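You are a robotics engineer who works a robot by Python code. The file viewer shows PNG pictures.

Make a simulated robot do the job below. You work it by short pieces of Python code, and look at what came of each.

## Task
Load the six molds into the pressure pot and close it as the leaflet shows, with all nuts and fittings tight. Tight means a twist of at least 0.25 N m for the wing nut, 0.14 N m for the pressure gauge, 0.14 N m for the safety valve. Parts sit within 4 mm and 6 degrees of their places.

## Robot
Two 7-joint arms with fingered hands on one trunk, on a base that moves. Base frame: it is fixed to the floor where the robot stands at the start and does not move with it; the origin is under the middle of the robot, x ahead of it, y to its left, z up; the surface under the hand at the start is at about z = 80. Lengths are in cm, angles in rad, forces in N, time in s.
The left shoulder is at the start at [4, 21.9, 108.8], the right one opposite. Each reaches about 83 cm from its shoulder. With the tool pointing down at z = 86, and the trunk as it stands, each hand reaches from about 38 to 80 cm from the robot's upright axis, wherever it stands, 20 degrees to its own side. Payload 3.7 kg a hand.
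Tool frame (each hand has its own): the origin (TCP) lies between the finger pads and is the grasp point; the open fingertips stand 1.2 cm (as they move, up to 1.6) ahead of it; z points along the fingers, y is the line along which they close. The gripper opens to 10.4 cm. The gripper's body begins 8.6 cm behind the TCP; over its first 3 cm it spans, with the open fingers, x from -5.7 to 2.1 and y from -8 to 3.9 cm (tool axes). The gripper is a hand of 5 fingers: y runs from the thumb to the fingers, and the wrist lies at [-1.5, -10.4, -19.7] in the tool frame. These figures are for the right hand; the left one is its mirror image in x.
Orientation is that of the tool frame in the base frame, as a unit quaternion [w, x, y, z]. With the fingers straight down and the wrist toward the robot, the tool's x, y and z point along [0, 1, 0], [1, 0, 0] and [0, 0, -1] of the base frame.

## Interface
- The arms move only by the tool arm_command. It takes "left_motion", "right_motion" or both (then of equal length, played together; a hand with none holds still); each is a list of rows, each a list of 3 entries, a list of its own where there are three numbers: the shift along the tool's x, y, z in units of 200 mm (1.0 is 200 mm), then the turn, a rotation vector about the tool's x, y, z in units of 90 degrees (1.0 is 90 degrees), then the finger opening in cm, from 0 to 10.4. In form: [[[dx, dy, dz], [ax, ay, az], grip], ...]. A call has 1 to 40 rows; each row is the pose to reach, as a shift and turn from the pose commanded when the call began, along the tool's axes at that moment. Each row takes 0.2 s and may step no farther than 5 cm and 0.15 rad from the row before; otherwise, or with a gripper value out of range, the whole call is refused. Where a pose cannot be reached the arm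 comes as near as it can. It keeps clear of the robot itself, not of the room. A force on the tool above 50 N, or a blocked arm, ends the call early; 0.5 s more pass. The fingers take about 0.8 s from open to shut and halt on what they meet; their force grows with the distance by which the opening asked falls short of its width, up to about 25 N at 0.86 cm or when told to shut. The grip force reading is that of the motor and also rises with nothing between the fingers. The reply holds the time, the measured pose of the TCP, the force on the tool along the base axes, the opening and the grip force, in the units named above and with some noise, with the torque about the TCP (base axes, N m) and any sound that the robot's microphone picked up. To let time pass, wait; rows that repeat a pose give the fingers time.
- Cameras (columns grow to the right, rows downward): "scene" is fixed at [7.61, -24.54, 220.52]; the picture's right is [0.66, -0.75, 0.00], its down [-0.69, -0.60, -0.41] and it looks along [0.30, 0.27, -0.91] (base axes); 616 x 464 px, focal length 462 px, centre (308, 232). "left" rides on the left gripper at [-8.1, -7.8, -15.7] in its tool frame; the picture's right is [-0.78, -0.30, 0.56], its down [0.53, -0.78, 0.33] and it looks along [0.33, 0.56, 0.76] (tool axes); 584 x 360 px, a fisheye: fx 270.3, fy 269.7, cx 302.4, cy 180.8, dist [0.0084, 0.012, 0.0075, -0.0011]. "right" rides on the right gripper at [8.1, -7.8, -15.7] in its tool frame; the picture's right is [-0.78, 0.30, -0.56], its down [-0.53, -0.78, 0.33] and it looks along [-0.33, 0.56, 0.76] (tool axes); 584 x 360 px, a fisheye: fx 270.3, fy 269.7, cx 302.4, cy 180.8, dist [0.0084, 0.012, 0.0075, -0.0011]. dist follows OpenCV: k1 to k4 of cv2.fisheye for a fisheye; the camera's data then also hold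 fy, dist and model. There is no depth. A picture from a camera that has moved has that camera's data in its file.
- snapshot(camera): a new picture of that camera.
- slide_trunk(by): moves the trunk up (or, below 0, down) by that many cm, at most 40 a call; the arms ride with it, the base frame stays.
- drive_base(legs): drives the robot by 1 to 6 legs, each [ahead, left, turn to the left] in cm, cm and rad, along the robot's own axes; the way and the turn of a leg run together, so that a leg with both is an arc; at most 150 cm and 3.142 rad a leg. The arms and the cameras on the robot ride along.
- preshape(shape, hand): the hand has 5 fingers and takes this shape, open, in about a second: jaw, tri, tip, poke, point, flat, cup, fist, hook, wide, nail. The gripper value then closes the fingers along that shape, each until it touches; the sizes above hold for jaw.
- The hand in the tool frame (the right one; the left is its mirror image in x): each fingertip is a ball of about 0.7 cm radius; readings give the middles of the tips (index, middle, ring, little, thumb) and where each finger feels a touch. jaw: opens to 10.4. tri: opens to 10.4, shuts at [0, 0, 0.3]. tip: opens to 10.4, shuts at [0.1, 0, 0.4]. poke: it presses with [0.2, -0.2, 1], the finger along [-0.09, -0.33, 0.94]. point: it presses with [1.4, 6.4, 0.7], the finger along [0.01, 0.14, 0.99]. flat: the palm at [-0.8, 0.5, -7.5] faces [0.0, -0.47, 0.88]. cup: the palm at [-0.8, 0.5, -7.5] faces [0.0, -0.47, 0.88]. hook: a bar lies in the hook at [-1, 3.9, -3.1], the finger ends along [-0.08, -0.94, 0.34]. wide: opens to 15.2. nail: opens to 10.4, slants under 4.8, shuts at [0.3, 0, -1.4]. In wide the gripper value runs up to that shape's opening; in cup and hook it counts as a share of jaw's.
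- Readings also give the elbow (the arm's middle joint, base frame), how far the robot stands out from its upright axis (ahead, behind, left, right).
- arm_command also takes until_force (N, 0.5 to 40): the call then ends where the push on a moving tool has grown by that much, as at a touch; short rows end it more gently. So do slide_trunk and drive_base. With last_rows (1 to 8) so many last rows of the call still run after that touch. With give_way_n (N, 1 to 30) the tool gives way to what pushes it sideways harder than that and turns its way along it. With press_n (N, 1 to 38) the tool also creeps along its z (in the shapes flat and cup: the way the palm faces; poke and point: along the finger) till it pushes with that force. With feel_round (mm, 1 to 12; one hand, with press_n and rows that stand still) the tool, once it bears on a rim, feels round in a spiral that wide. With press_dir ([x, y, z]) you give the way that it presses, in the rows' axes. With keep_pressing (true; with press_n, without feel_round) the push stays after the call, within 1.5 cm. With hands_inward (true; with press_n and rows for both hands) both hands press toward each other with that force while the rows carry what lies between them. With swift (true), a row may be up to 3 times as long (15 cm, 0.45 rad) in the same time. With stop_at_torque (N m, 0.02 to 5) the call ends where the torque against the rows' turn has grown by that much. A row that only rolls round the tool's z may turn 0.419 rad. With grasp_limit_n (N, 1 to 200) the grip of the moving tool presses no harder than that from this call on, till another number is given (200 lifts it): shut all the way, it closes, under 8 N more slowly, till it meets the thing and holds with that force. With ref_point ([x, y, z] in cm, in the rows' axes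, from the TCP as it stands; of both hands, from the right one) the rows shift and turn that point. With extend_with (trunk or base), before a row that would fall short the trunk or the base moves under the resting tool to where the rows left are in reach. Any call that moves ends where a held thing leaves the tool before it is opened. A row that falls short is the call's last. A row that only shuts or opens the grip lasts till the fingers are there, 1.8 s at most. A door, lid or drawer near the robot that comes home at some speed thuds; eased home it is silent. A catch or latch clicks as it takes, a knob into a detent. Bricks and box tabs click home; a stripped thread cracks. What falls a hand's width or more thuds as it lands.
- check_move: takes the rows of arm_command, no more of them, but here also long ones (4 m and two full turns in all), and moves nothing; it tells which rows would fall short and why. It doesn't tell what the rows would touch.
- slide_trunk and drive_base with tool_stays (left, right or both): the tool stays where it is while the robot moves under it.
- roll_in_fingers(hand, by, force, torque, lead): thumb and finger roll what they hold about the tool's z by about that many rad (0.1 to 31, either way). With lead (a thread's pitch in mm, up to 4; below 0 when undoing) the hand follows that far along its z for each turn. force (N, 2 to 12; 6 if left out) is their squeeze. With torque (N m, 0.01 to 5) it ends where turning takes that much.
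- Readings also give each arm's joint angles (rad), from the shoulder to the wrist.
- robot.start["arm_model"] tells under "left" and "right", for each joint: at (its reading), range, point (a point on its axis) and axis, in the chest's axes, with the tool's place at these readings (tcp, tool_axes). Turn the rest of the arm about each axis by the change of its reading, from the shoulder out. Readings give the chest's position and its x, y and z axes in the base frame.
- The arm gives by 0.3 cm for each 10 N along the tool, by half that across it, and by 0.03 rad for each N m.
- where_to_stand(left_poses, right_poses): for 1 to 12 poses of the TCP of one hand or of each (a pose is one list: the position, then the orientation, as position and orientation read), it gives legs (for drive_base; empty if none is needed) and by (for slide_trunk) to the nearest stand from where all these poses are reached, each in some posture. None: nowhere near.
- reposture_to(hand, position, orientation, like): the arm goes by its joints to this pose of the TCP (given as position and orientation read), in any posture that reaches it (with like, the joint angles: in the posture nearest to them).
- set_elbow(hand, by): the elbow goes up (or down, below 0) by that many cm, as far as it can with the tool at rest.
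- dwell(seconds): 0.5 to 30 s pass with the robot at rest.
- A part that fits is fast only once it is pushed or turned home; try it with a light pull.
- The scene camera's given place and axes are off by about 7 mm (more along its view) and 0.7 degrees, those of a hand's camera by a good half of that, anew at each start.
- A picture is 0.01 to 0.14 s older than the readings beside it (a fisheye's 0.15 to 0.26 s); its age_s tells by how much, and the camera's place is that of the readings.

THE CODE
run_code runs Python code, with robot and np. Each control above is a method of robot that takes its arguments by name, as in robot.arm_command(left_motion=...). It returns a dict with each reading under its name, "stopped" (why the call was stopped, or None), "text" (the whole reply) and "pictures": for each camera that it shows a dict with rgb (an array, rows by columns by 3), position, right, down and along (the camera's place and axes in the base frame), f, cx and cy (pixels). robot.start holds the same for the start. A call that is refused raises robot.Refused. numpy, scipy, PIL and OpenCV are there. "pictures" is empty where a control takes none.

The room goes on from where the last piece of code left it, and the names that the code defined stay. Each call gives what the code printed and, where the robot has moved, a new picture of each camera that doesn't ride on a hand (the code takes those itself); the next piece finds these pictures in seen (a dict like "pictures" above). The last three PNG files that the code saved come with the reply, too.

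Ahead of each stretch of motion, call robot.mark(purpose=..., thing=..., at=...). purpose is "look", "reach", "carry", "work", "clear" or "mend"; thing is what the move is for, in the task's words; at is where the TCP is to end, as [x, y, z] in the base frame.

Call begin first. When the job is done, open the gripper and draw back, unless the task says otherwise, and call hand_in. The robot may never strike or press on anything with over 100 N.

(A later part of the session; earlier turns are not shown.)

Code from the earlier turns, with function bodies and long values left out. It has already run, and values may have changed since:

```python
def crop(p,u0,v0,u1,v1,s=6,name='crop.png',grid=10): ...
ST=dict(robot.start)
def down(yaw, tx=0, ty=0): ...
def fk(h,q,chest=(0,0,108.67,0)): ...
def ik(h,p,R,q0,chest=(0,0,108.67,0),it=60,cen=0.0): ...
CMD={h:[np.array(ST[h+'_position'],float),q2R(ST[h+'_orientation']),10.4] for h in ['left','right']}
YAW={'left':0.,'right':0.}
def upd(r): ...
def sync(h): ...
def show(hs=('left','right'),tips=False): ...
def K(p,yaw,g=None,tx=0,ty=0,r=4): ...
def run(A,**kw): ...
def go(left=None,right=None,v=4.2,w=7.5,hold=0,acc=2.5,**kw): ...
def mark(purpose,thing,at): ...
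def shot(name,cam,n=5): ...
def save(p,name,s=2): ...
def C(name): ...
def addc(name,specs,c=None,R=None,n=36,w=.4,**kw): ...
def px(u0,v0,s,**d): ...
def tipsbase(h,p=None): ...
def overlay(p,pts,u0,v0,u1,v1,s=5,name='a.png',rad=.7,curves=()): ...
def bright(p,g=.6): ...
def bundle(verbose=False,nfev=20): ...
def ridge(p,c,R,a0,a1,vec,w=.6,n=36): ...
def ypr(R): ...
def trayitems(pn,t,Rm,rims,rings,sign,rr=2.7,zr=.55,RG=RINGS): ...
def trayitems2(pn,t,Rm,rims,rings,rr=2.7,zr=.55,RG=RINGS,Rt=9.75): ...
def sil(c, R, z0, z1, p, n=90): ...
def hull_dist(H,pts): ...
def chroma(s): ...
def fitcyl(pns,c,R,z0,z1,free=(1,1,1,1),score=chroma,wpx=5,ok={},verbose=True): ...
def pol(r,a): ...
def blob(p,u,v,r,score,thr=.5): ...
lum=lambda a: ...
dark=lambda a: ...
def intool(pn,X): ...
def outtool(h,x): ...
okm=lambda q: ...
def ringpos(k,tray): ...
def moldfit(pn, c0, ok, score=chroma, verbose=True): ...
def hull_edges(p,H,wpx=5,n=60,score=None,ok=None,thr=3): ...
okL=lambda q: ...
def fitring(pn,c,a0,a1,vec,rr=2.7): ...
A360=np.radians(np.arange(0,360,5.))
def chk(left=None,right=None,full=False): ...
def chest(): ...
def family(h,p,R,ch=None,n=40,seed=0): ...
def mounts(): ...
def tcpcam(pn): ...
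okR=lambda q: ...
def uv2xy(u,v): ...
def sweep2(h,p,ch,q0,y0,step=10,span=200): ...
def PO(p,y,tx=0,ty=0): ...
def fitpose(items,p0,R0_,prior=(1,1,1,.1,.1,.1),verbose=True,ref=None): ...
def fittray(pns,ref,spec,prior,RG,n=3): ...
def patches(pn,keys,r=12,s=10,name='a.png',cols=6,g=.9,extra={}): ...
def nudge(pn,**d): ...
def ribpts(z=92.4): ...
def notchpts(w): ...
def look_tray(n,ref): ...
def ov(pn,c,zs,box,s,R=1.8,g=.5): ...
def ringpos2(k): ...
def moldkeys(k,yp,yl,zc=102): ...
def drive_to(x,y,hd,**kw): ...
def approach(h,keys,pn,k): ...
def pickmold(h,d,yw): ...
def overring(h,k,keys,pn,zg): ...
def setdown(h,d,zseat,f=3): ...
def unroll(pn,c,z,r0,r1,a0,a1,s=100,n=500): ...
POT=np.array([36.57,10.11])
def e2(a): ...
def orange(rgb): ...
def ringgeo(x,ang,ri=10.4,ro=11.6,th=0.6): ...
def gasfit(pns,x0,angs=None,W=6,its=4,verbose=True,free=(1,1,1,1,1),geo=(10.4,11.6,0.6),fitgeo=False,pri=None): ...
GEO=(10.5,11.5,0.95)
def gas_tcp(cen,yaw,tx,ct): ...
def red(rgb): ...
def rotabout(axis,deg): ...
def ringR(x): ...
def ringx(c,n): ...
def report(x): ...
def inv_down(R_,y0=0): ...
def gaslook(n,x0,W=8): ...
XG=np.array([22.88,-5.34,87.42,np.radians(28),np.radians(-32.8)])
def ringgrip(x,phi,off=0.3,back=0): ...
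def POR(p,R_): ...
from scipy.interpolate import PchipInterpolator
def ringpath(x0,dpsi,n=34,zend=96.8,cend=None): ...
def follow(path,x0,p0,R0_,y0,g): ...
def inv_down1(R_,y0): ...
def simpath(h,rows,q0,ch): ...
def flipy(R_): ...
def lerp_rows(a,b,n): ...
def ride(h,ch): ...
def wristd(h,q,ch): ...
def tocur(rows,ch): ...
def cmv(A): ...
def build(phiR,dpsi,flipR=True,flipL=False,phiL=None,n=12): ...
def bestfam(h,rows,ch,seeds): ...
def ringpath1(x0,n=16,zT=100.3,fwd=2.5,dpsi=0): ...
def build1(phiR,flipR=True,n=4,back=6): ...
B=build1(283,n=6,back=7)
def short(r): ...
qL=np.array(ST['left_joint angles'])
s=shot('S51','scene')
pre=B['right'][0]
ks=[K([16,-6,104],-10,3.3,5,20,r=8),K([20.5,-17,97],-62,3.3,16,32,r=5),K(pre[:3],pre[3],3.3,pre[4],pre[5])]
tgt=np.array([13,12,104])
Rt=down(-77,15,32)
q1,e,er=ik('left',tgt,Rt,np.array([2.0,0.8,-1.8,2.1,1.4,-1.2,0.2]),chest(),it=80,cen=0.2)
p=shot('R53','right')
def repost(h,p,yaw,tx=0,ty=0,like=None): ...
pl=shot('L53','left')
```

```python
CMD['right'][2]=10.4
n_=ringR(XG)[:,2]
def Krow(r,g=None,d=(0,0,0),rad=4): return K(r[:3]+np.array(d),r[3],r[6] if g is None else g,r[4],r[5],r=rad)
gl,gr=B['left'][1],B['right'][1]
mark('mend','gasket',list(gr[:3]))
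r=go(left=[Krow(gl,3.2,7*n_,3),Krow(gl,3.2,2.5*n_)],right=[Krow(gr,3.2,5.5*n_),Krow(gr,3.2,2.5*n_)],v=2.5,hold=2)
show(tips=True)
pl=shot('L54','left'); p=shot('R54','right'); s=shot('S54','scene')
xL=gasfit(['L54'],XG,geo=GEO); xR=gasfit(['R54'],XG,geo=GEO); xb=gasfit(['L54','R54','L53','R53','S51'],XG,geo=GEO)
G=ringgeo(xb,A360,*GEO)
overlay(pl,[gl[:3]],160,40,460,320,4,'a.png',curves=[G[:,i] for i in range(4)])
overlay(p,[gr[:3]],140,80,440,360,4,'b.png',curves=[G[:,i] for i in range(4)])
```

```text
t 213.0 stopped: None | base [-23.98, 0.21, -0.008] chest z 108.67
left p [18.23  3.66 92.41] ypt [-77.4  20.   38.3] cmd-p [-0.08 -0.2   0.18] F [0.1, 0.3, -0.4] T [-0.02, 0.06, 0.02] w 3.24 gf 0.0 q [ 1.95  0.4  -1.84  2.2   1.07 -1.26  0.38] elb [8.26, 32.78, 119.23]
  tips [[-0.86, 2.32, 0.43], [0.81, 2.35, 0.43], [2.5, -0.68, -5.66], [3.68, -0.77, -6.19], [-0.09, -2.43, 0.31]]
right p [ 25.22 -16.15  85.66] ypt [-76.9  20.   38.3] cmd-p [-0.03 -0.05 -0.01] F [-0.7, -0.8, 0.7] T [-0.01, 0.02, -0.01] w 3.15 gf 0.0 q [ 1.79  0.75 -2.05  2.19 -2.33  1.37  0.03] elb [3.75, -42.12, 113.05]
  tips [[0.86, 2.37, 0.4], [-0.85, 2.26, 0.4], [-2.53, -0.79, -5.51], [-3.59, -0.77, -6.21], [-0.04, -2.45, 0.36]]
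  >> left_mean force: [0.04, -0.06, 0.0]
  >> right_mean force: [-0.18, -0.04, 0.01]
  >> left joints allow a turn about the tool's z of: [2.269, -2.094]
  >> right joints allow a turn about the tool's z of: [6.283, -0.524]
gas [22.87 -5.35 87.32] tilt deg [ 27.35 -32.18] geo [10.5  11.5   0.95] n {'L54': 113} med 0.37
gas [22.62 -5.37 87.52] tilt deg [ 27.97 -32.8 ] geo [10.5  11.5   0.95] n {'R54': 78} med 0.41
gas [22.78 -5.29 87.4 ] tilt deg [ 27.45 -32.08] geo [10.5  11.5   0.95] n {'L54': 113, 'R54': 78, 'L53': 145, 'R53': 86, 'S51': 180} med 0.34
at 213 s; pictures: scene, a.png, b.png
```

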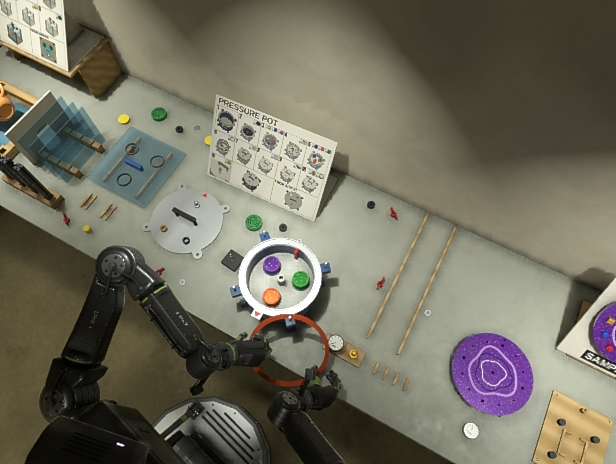

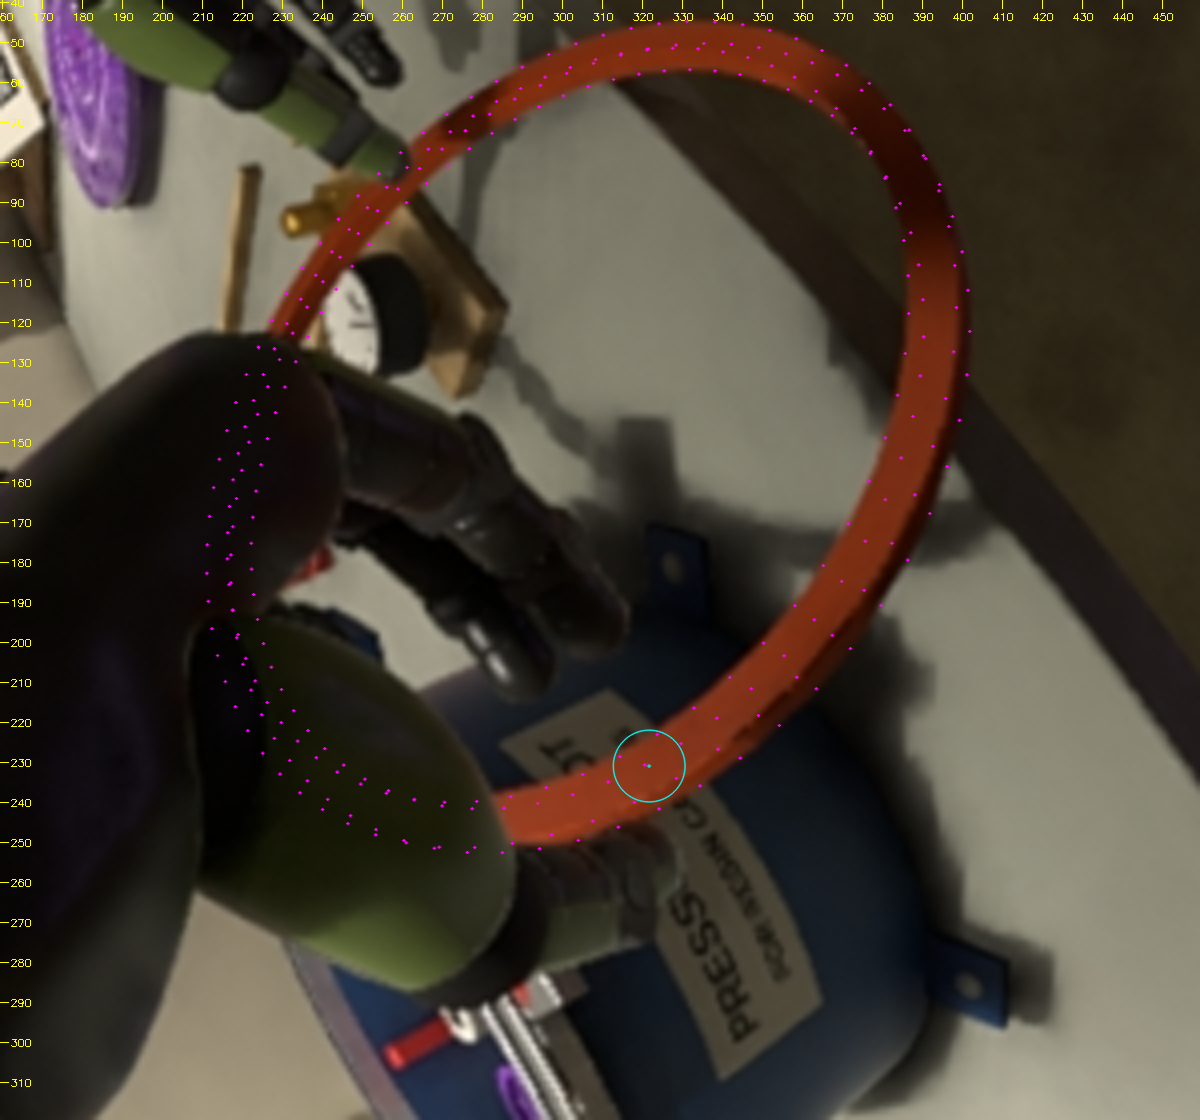

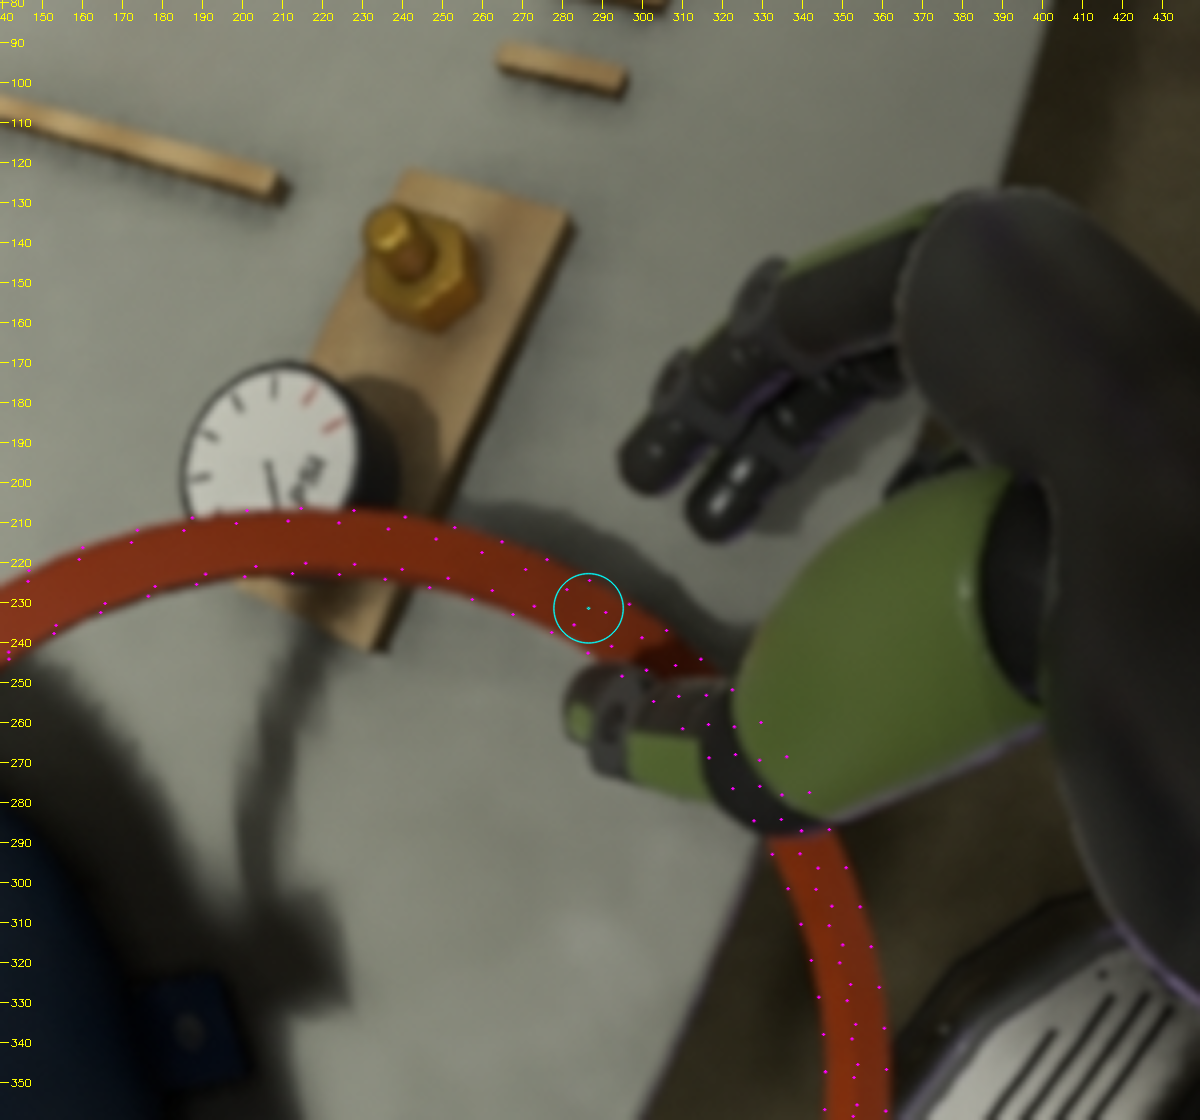

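```python
XG=xb.copy()
def ringcoord(x,X):
    v=ringR(x).T@(np.array(X)-x[:3]); return np.array([np.hypot(v[0],v[1]),np.degrees(np.arctan2(v[1],v[0]))%360,v[2]+0.475]).round(2)
tg={}
for h,pn,phi,xx in (('left','L54',103,xL),('right','R54',283,xR)):
    x_=(XG+xx)/2; p_,R_=ringgrip(x_,phi,off=0.27); P,Rm=tcpcam(pn)
    print(h,ringcoord(XG,P),ringcoord(xx,P),(p_-P).round(2))
    R_=ringgrip(XG,phi)[1]; R_=flipy(R_) if h=='right' else R_
    tg[h]=np.r_[CMD[h][0]+(p_-P),inv_down1(R_,-77),3.2]
r=go(left=[Krow(tg['left'])],right=[Krow(tg['right'])],v=1.0,hold=2,until_force=4)
show(tips=False)
pl=shot('L55','left'); p=shot('R55','right')
xL=gasfit(['L55'],XG,geo=GEO); xR=gasfit(['R55'],XG,geo=GEO); xb=gasfit(['L54','R54','L55','R55','S51'],XG,geo=GEO)
for pn,xx in (('L55',xL),('R55',xR)):
    P,Rm=tcpcam(pn); print(pn,ringcoord(xb,P),ringcoord(xx,P))
crop(pl,220,130,400,300,6,'a.png'); crop(p,220,130,400,300,6,'b.png')
```

```text
left [ 11.   102.81   2.7 ] [ 11.1  102.83   2.8 ] [ 1.25  1.04 -1.87]
right [ 11.1  283.67   2.63] [ 11.11 284.1    2.49] [ 1.01  1.09 -1.76]
t 214.9 stopped: None | base [-23.98, 0.21, -0.008] chest z 108.67
left p [19.57  4.48 90.68] ypt [-77.3  19.4  37.4] cmd-p [-0.16  0.01  0.04] F [-0.8, -0.7, -1.2] T [-0.02, -0.01, 0.01] w 3.24 gf 0.0 q [ 1.91  0.44 -1.87  2.18  1.02 -1.21  0.35] elb [8.12, 33.5, 117.81]
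right p [ 26.04 -15.07  83.98] ypt [-77.1  19.7  37.3] cmd-p [ 0.16 -0.04 -0.09] F [1.1, 0.7, 0.5] T [-0.02, 0.01, 0.01] w 3.15 gf 0.0 q [ 1.75  0.7  -2.05  2.13 -2.34  1.36  0.04] elb [5.16, -41.09, 112.38]
  >> left_mean force: [-0.23, -0.17, 0.2]
  >> right_mean force: [0.23, 0.27, 0.25]
  >> left joints allow a turn about the tool's z of: [2.269, -2.269]
  >> right joints allow a turn about the tool's z of: [6.283, -0.524]
gas [22.67 -5.28 87.65] tilt deg [ 27.83 -32.38] geo [10.5  11.5   0.95] n {'L55': 94} med 0.3
gas [22.59 -5.24 87.47] tilt deg [ 26.71 -32.81] geo [10.5  11.5   0.95] n {'R55': 77} med 0.28
gas [22.73 -5.31 87.45] tilt deg [ 27.62 -32.03] geo [10.5  11.5   0.95] n {'L54': 112, 'R54': 78, 'L55': 94, 'R55': 80, 'S51': 180} med 0.41
L55 [ 10.95 102.5    0.33] [ 10.85 102.89   0.14]
R55 [ 10.89 282.22   0.43] [ 11.   282.26   0.19]
at 215 s; pictures: scene, a.png, b.png
```

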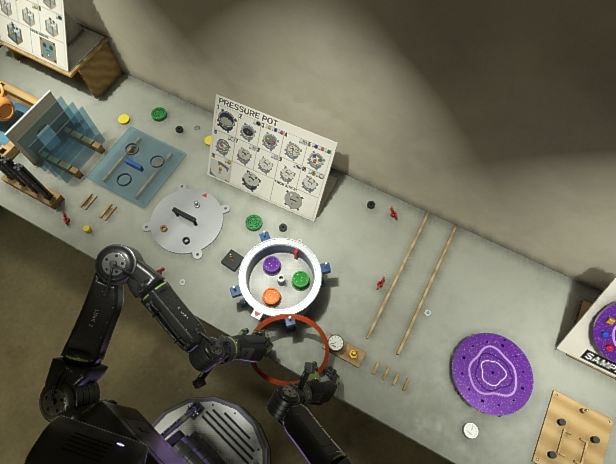

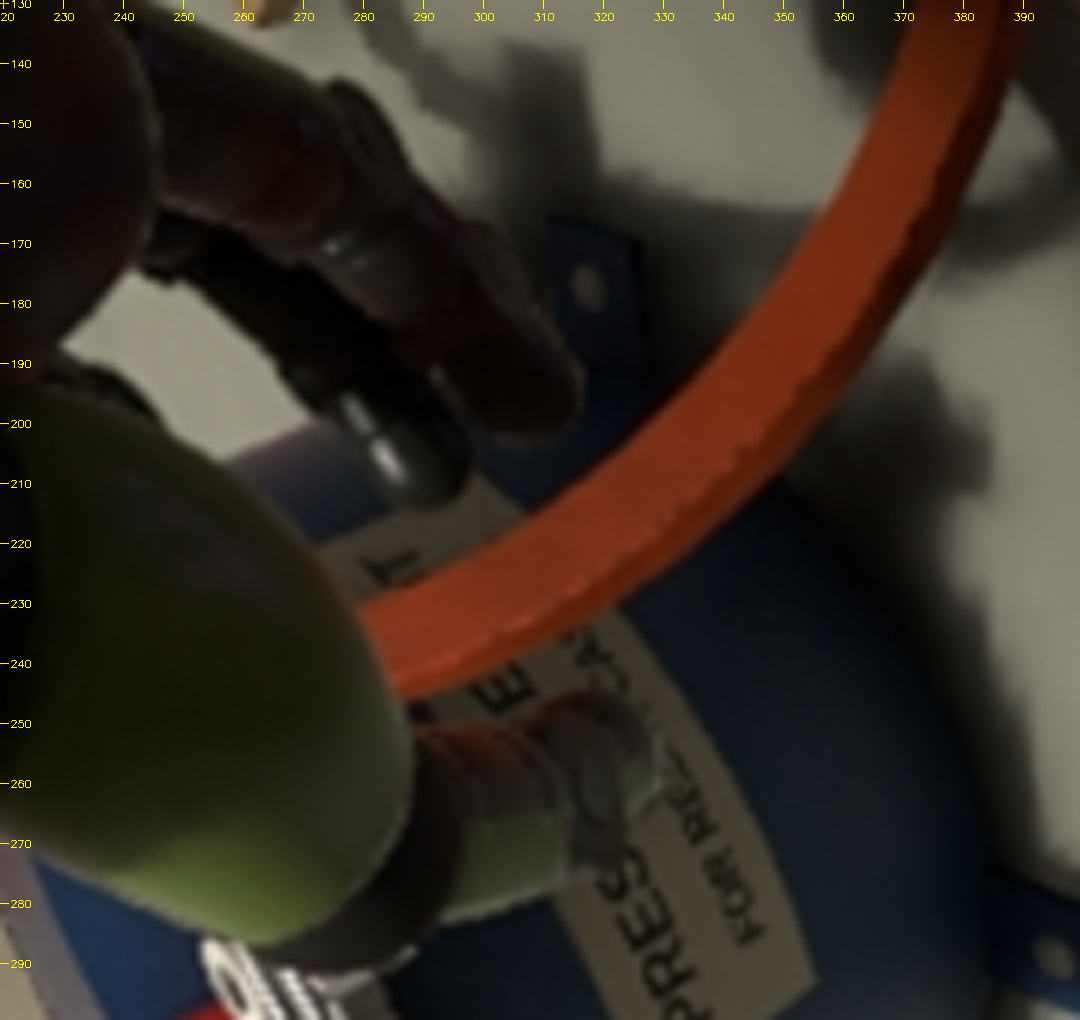

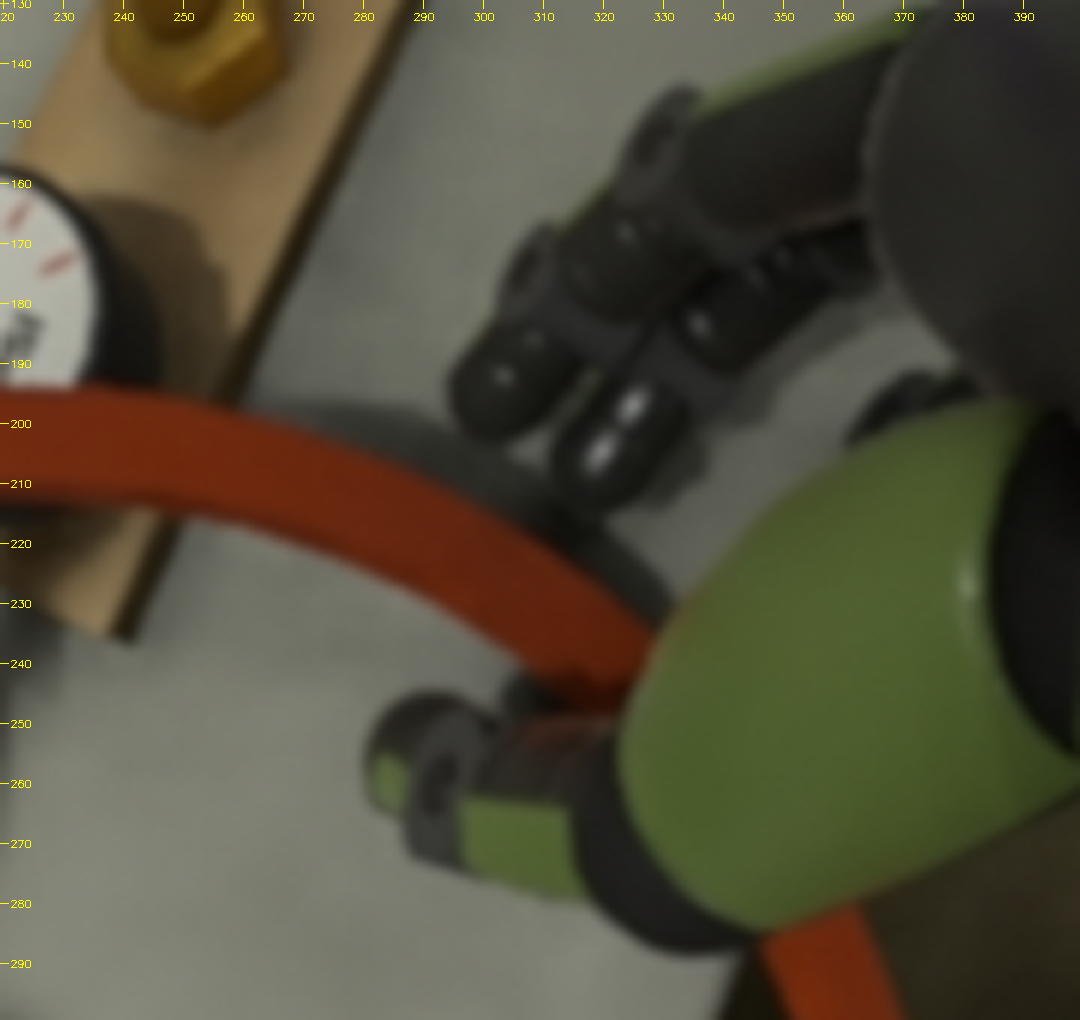

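```python
mark('mend','gasket',list(tg['right'][:3]))
rows={h:np.array([np.r_[tg[h][:6],g] for g in (2.2,1.4,0.0)]) for h in ('left','right')}
r=run(rows,grasp_limit_n=10)
show(tips=True)
pl=shot('L56','left'); p=shot('R56','right')
xb=gasfit(['L56','R56'],XG,geo=GEO)
for pn in ('L56','R56'):
    P,Rm=tcpcam(pn); print(pn,ringcoord(xb,P))
crop(pl,220,130,400,300,6,'a.png'); crop(p,220,130,400,300,6,'b.png')
```

```text
t 217.6 stopped: None | base [-23.98, 0.21, -0.008] chest z 108.67
left p [19.58  4.43 90.68] ypt [-77.3  19.4  37.4] cmd-p [-0.17  0.06  0.04] F [0.0, -1.7, 0.4] T [-0.03, -0.01, -0.04] w 0.82 gf 10.3 q [ 1.91  0.44 -1.87  2.18  1.02 -1.21  0.35] elb [8.12, 33.5, 117.81]
  tips [[-0.78, 0.77, 0.42], [0.92, 0.79, 0.39], [2.42, -0.82, -6.05], [3.58, -0.72, -6.74], [0.05, -1.19, 0.23]]
right p [ 26.11 -15.04  83.92] ypt [-77.   19.7  37.3] cmd-p [ 0.09 -0.07 -0.03] F [-0.6, 2.0, -0.1] T [-0.01, 0.02, 0.05] w 1.46 gf 10.4 q [ 1.75  0.69 -2.05  2.13 -2.34  1.36  0.04] elb [4.98, -40.93, 112.08]
  tips [[0.79, 1.12, 0.2], [-0.88, 1.07, 0.28], [-2.59, -0.5, -6.48], [-3.73, -0.49, -7.01], [0.04, -1.0, 0.15]]
  >> left_mean force: [0.38, -0.6, -0.06]
  >> left_touch: [[-0.76, 0.23, 0.41], [0.84, 0.3, 0.4], -, -, [0.06, -0.71, 0.23]]
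  >> right_mean force: [-0.34, 0.66, -0.01]
  >> right_touch: [[0.84, 0.58, 0.26], [-0.86, 0.68, 0.29], -, -, [-0.06, -0.39, 0.09]]
  >> left joints allow a turn about the tool's z of: [2.269, -2.269]
  >> right joints allow a turn about the tool's z of: [6.283, -0.524]
gas [22.58 -5.28 87.48] tilt deg [ 28.01 -32.28] geo [10.5  11.5   0.95] n {'L56': 88, 'R56': 75} med 0.47
L56 [ 10.82 102.03   0.19]
R56 [ 10.94 282.71   0.39]
at 218 s; pictures: scene, a.png, b.png
```

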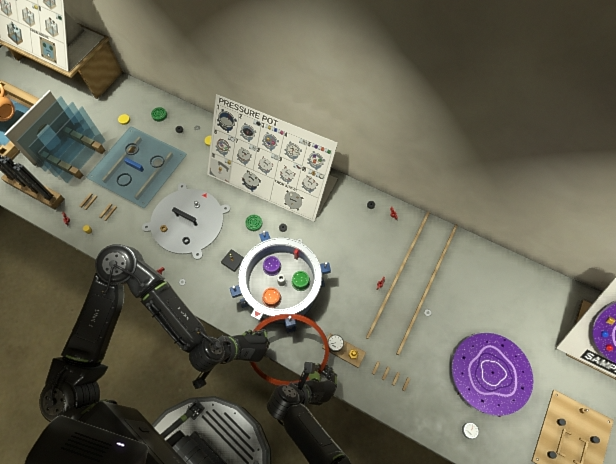

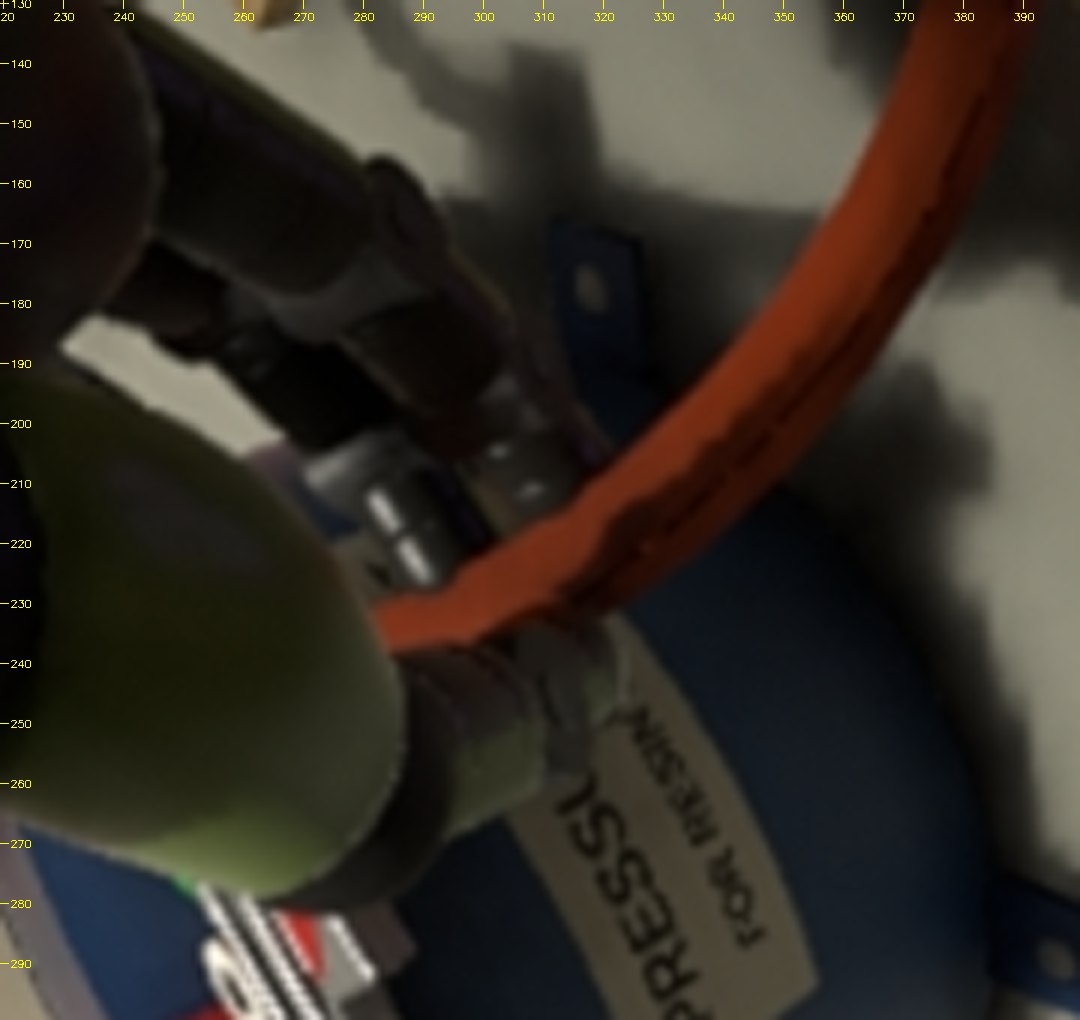

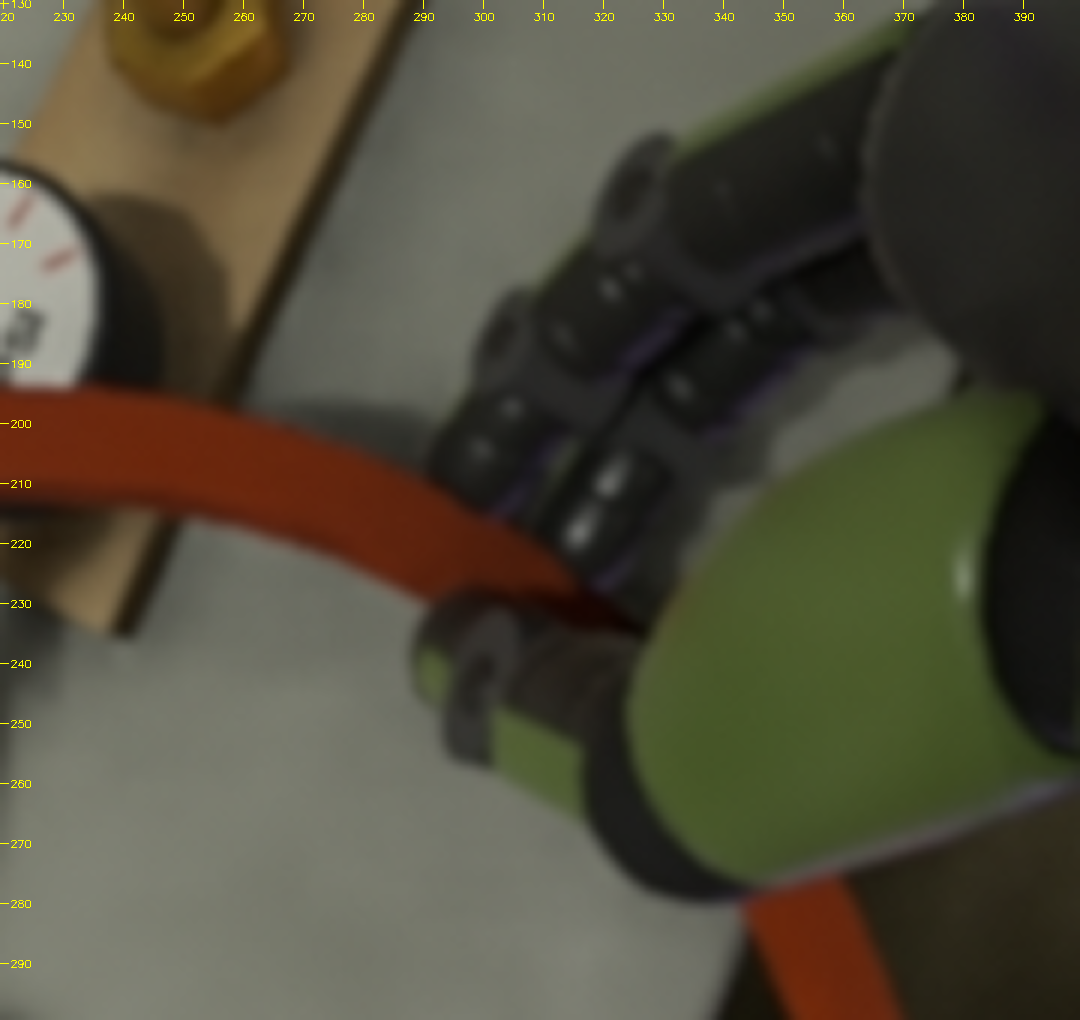

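```python
def ringpath1(x0,n=16,zT=100.3,fwd=2.5,dpsi=0):
    R0_=ringR(x0); n0=R0_[:,2]; tilt0=np.degrees(np.arccos(n0[2])); hz=np.cross([0,0,1],n0); hz/=np.linalg.norm(hz)
    up=np.cross(hz,n0); up*=np.sign(up[2]); T0=x0[:3]+11*up
    hd=up*[1,1,0]; hd/=np.linalg.norm(hd)
    S=[0,.3,.7,1]
    Ts=np.array([T0,T0+[0,0,2.5]+0.4*hd,T0+[0,0,5.2]+1.0*hd,np.r_[T0[:2],zT]+fwd*hd])
    tl=np.array([tilt0,tilt0-9,14,0]); ps=np.array([0,0,0,1])*dpsi
    f=PchipInterpolator(S,np.c_[Ts,tl,ps]); t=np.linspace(0,1,n+1)[1:]; t=0.4*t+0.6*(3*t*t-2*t**3)
    out=[]
    for v in f(t):
        Q=rotabout(hz,v[3]-tilt0); c=v[:3]-Q@(11*up); Q=rotabout([0,0,1],v[4])@Q
        out.append((c,Q))
    return out
XG=xb.copy()
path=ringpath1(XG,n=26,fwd=3)
A={h:follow(path,XG,CMD[h][0].copy(),CMD[h][1].copy(),-77,0) for h in ('left','right')}
A={h:np.vstack([a,a[-1:],a[-1:]]) for h,a in A.items()}
print(A['left'][-1].round(1),A['right'][-1].round(1),path[-1][0]); print(short(cmv(A)))
mark('carry','gasket',list(A['right'][-1,:3]))
r=run(A,until_force=6)
show(tips=True)
pl=shot('L57','left'); p=shot('R57','right'); s=shot('S57','scene')
save(pl,'a.png',2); save(p,'b.png',2)
```

```text
[ 20.3   5.3 100.  -76.9  -0.5  -0.3   0. ] [ 25.2 -16.  100.2 -76.9  -0.5  -0.3   0. ] [ 22.64  -5.22 100.3 ]
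every row is in reach
t 225.4 stopped: None | base [-23.98, 0.21, -0.008] chest z 108.45
left p [20.54  5.36 99.94] ypt [-77.4  -0.6   0.1] cmd-p [-0.22 -0.08  0.02] F [0.5, -2.8, -0.3] T [-0.05, 0.02, 0.03] w 0.78 gf 9.5 q [ 1.83  0.71 -1.55  1.79  1.98 -1.07 -0.28] elb [4.32, 41.0, 115.24]
  tips [[-0.78, 0.77, 0.42], [0.92, 0.79, 0.39], [2.43, -0.41, -6.59], [3.69, -0.6, -6.97], [0.05, -1.19, 0.23]]
right p [ 24.92 -15.87 100.27] ypt [-76.9  -0.4  -0.6] cmd-p [ 0.24 -0.14 -0.09] F [-1.1, 2.9, -0.8] T [0.03, -0.01, 0.01] w 1.03 gf 10.3 q [ 2.19  0.31 -2.05  1.58 -1.41  1.83 -0.76] elb [5.33, -30.07, 125.39]
  tips [[0.83, 1.07, 0.31], [-0.88, 1.07, 0.28], [-2.52, -0.45, -6.62], [-3.73, -0.49, -7.01], [0.05, -0.96, 0.26]]
  >> left_mean force: [0.73, -3.23, -0.1]
  >> left_touch: [[-0.78, 0.3, 0.35], [0.79, 0.29, 0.34], -, -, [0.1, -0.7, 0.16]]
  >> right_mean force: [-0.47, 3.01, -0.13]
  >> right_touch: [[0.77, 0.46, 0.31], [-0.9, 0.49, 0.31], -, -, [-0.03, -0.55, 0.25]]
  >> left joints allow a turn about the tool's z of: [2.269, -2.269]
  >> right joints allow a turn about the tool's z of: [1.396, -2.094]
at 225 s; pictures: scene, a.png, b.png
```

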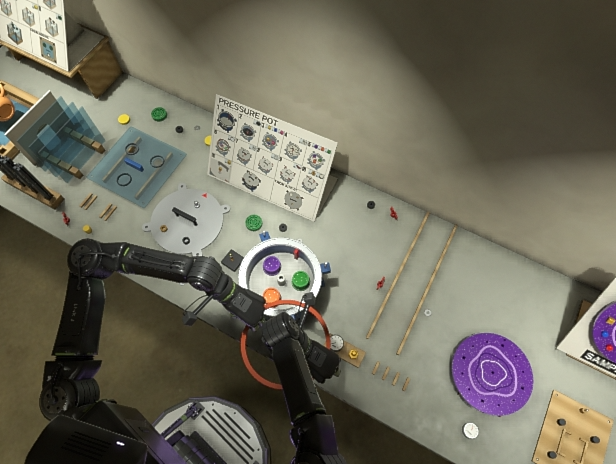

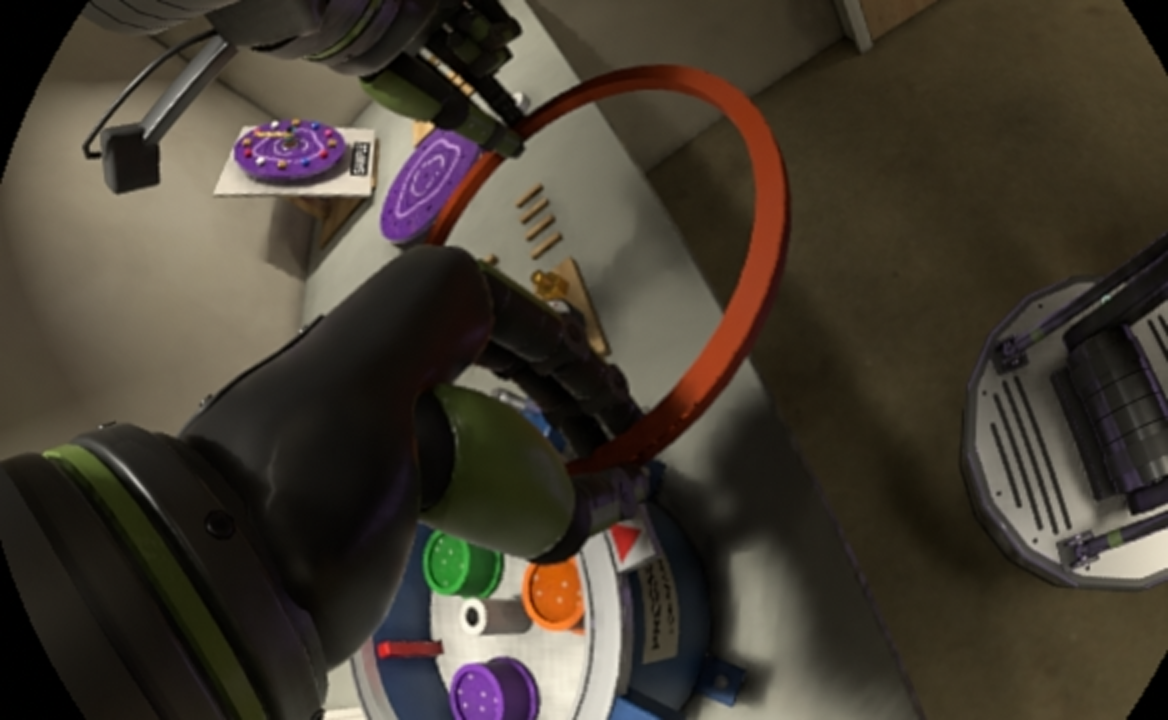

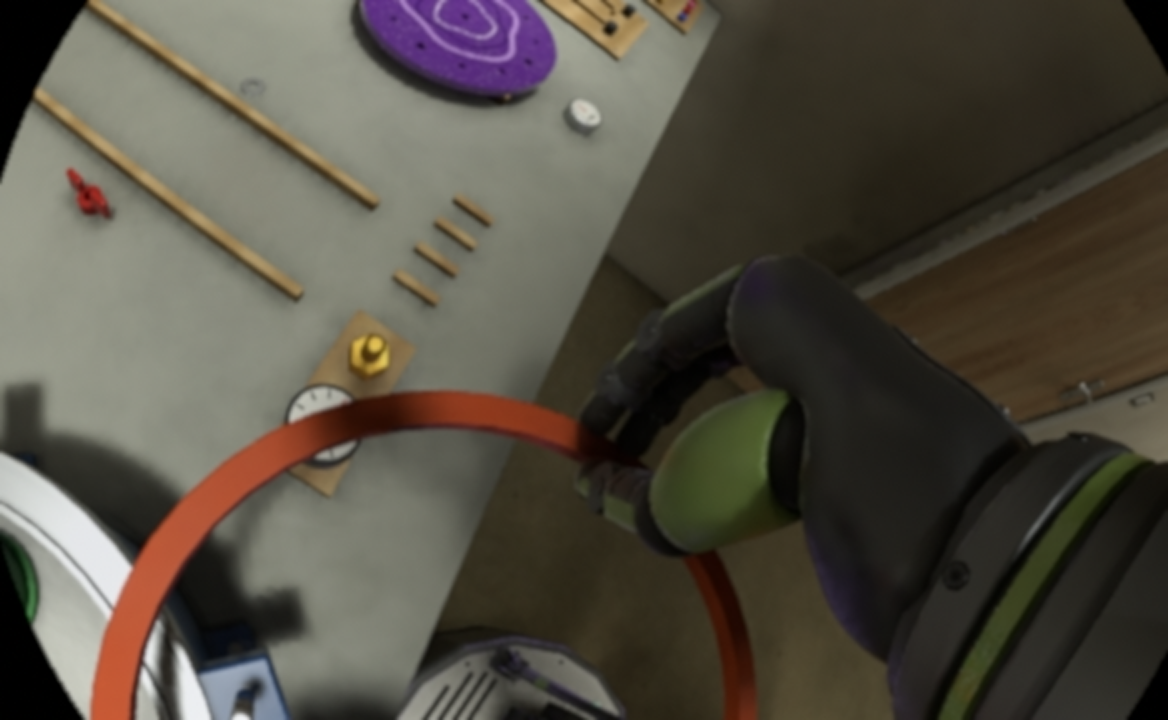

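```python
xb=gasfit(['L57','R57','S57'],np.r_[path[-1][0],0,0],geo=GEO); report(xb)
d=POT[:2]-xb[:2]; b=ST['robot x, y, heading']
mark('carry','gasket',list(CMD['right'][0]+np.r_[d,0]))
cL=[c.copy() if hasattr(c,'copy') else c for c in CMD['left']]; cR=[c.copy() if hasattr(c,'copy') else c for c in CMD['right']]
drive_to(b[0]+d[0],b[1]+d[1],np.degrees(b[2]))
show(tips=True)
pl=shot('L58','left'); p=shot('R58','right'); s=shot('S58','scene')
xb=gasfit(['L58','R58'],np.r_[POT[:2],xb[2:]],geo=GEO); report(xb)
save(pl,'a.png',2); save(p,'b.png',2); crop(s,215,215,355,345,7,'c.png')
```

```text
gas [ 22.7   -5.05 100.11] tilt deg [-0.57  2.18] geo [10.5  11.5   0.95] n {'L57': 93, 'R57': 65, 'S57': 114} med 0.52
c [ 22.7   -5.05 100.11] tilt [-0.6  2.2] low z 98.7 r 12.9 a -105 ['FL d22.6 z98.8', 'FR d14.5 z98.7', 'NL d10.9 z99.0', 'NR d3.5 z98.8']
t 227.5 stopped: None | base [-10.3, 15.17, -0.003] chest z 108.49
left p [34.31 20.45 99.85] ypt [-77.4  -0.7  -0.1] cmd-p [0. 0. 0.] F [1.1, -2.7, -0.9] T [-0.02, -0.02, 0.02] w 0.78 gf 10.2 q [ 1.83  0.71 -1.55  1.79  1.98 -1.08 -0.28] elb [18.4, 55.95, 115.31]
  tips [[-0.78, 0.77, 0.42], [0.92, 0.79, 0.39], [2.43, -0.41, -6.59], [3.69, -0.6, -6.97], [0.05, -1.19, 0.23]]
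right p [ 38.81  -0.75 100.25] ypt [-76.9  -0.4  -0.7] cmd-p [0. 0. 0.] F [-0.9, 3.0, -0.8] T [-0.05, -0.01, -0.04] w 0.94 gf 10.4 q [ 2.19  0.31 -2.05  1.58 -1.41  1.83 -0.76] elb [19.11, -15.21, 125.54]
  tips [[0.75, 1.03, 0.24], [-0.8, 1.06, 0.38], [-2.52, -0.45, -6.62], [-3.73, -0.49, -7.01], [0.05, -0.96, 0.26]]
  >> left_touch: [[-0.77, 0.33, 0.41], [0.75, 0.39, 0.37], -, -, [-0.03, -0.73, 0.24]]
  >> right_touch: [[0.79, 0.54, 0.33], [-0.97, 0.57, 0.44], -, -, [0.02, -0.44, 0.18]]
gas [ 36.59   9.89 100.27] tilt deg [1.23 1.21] geo [10.5  11.5   0.95] n {'L58': 98, 'R58': 69} med 0.52
c [ 36.59   9.89 100.27] tilt [1.2 1.2] low z 99.0 r 11.1 a -47 ['FL d2.5 z99.4', 'FR d2.3 z99.0', 'NL d2.5 z99.6', 'NR d2.2 z99.3']
at 227 s; pictures: scene, a.png, b.png, c.png
```

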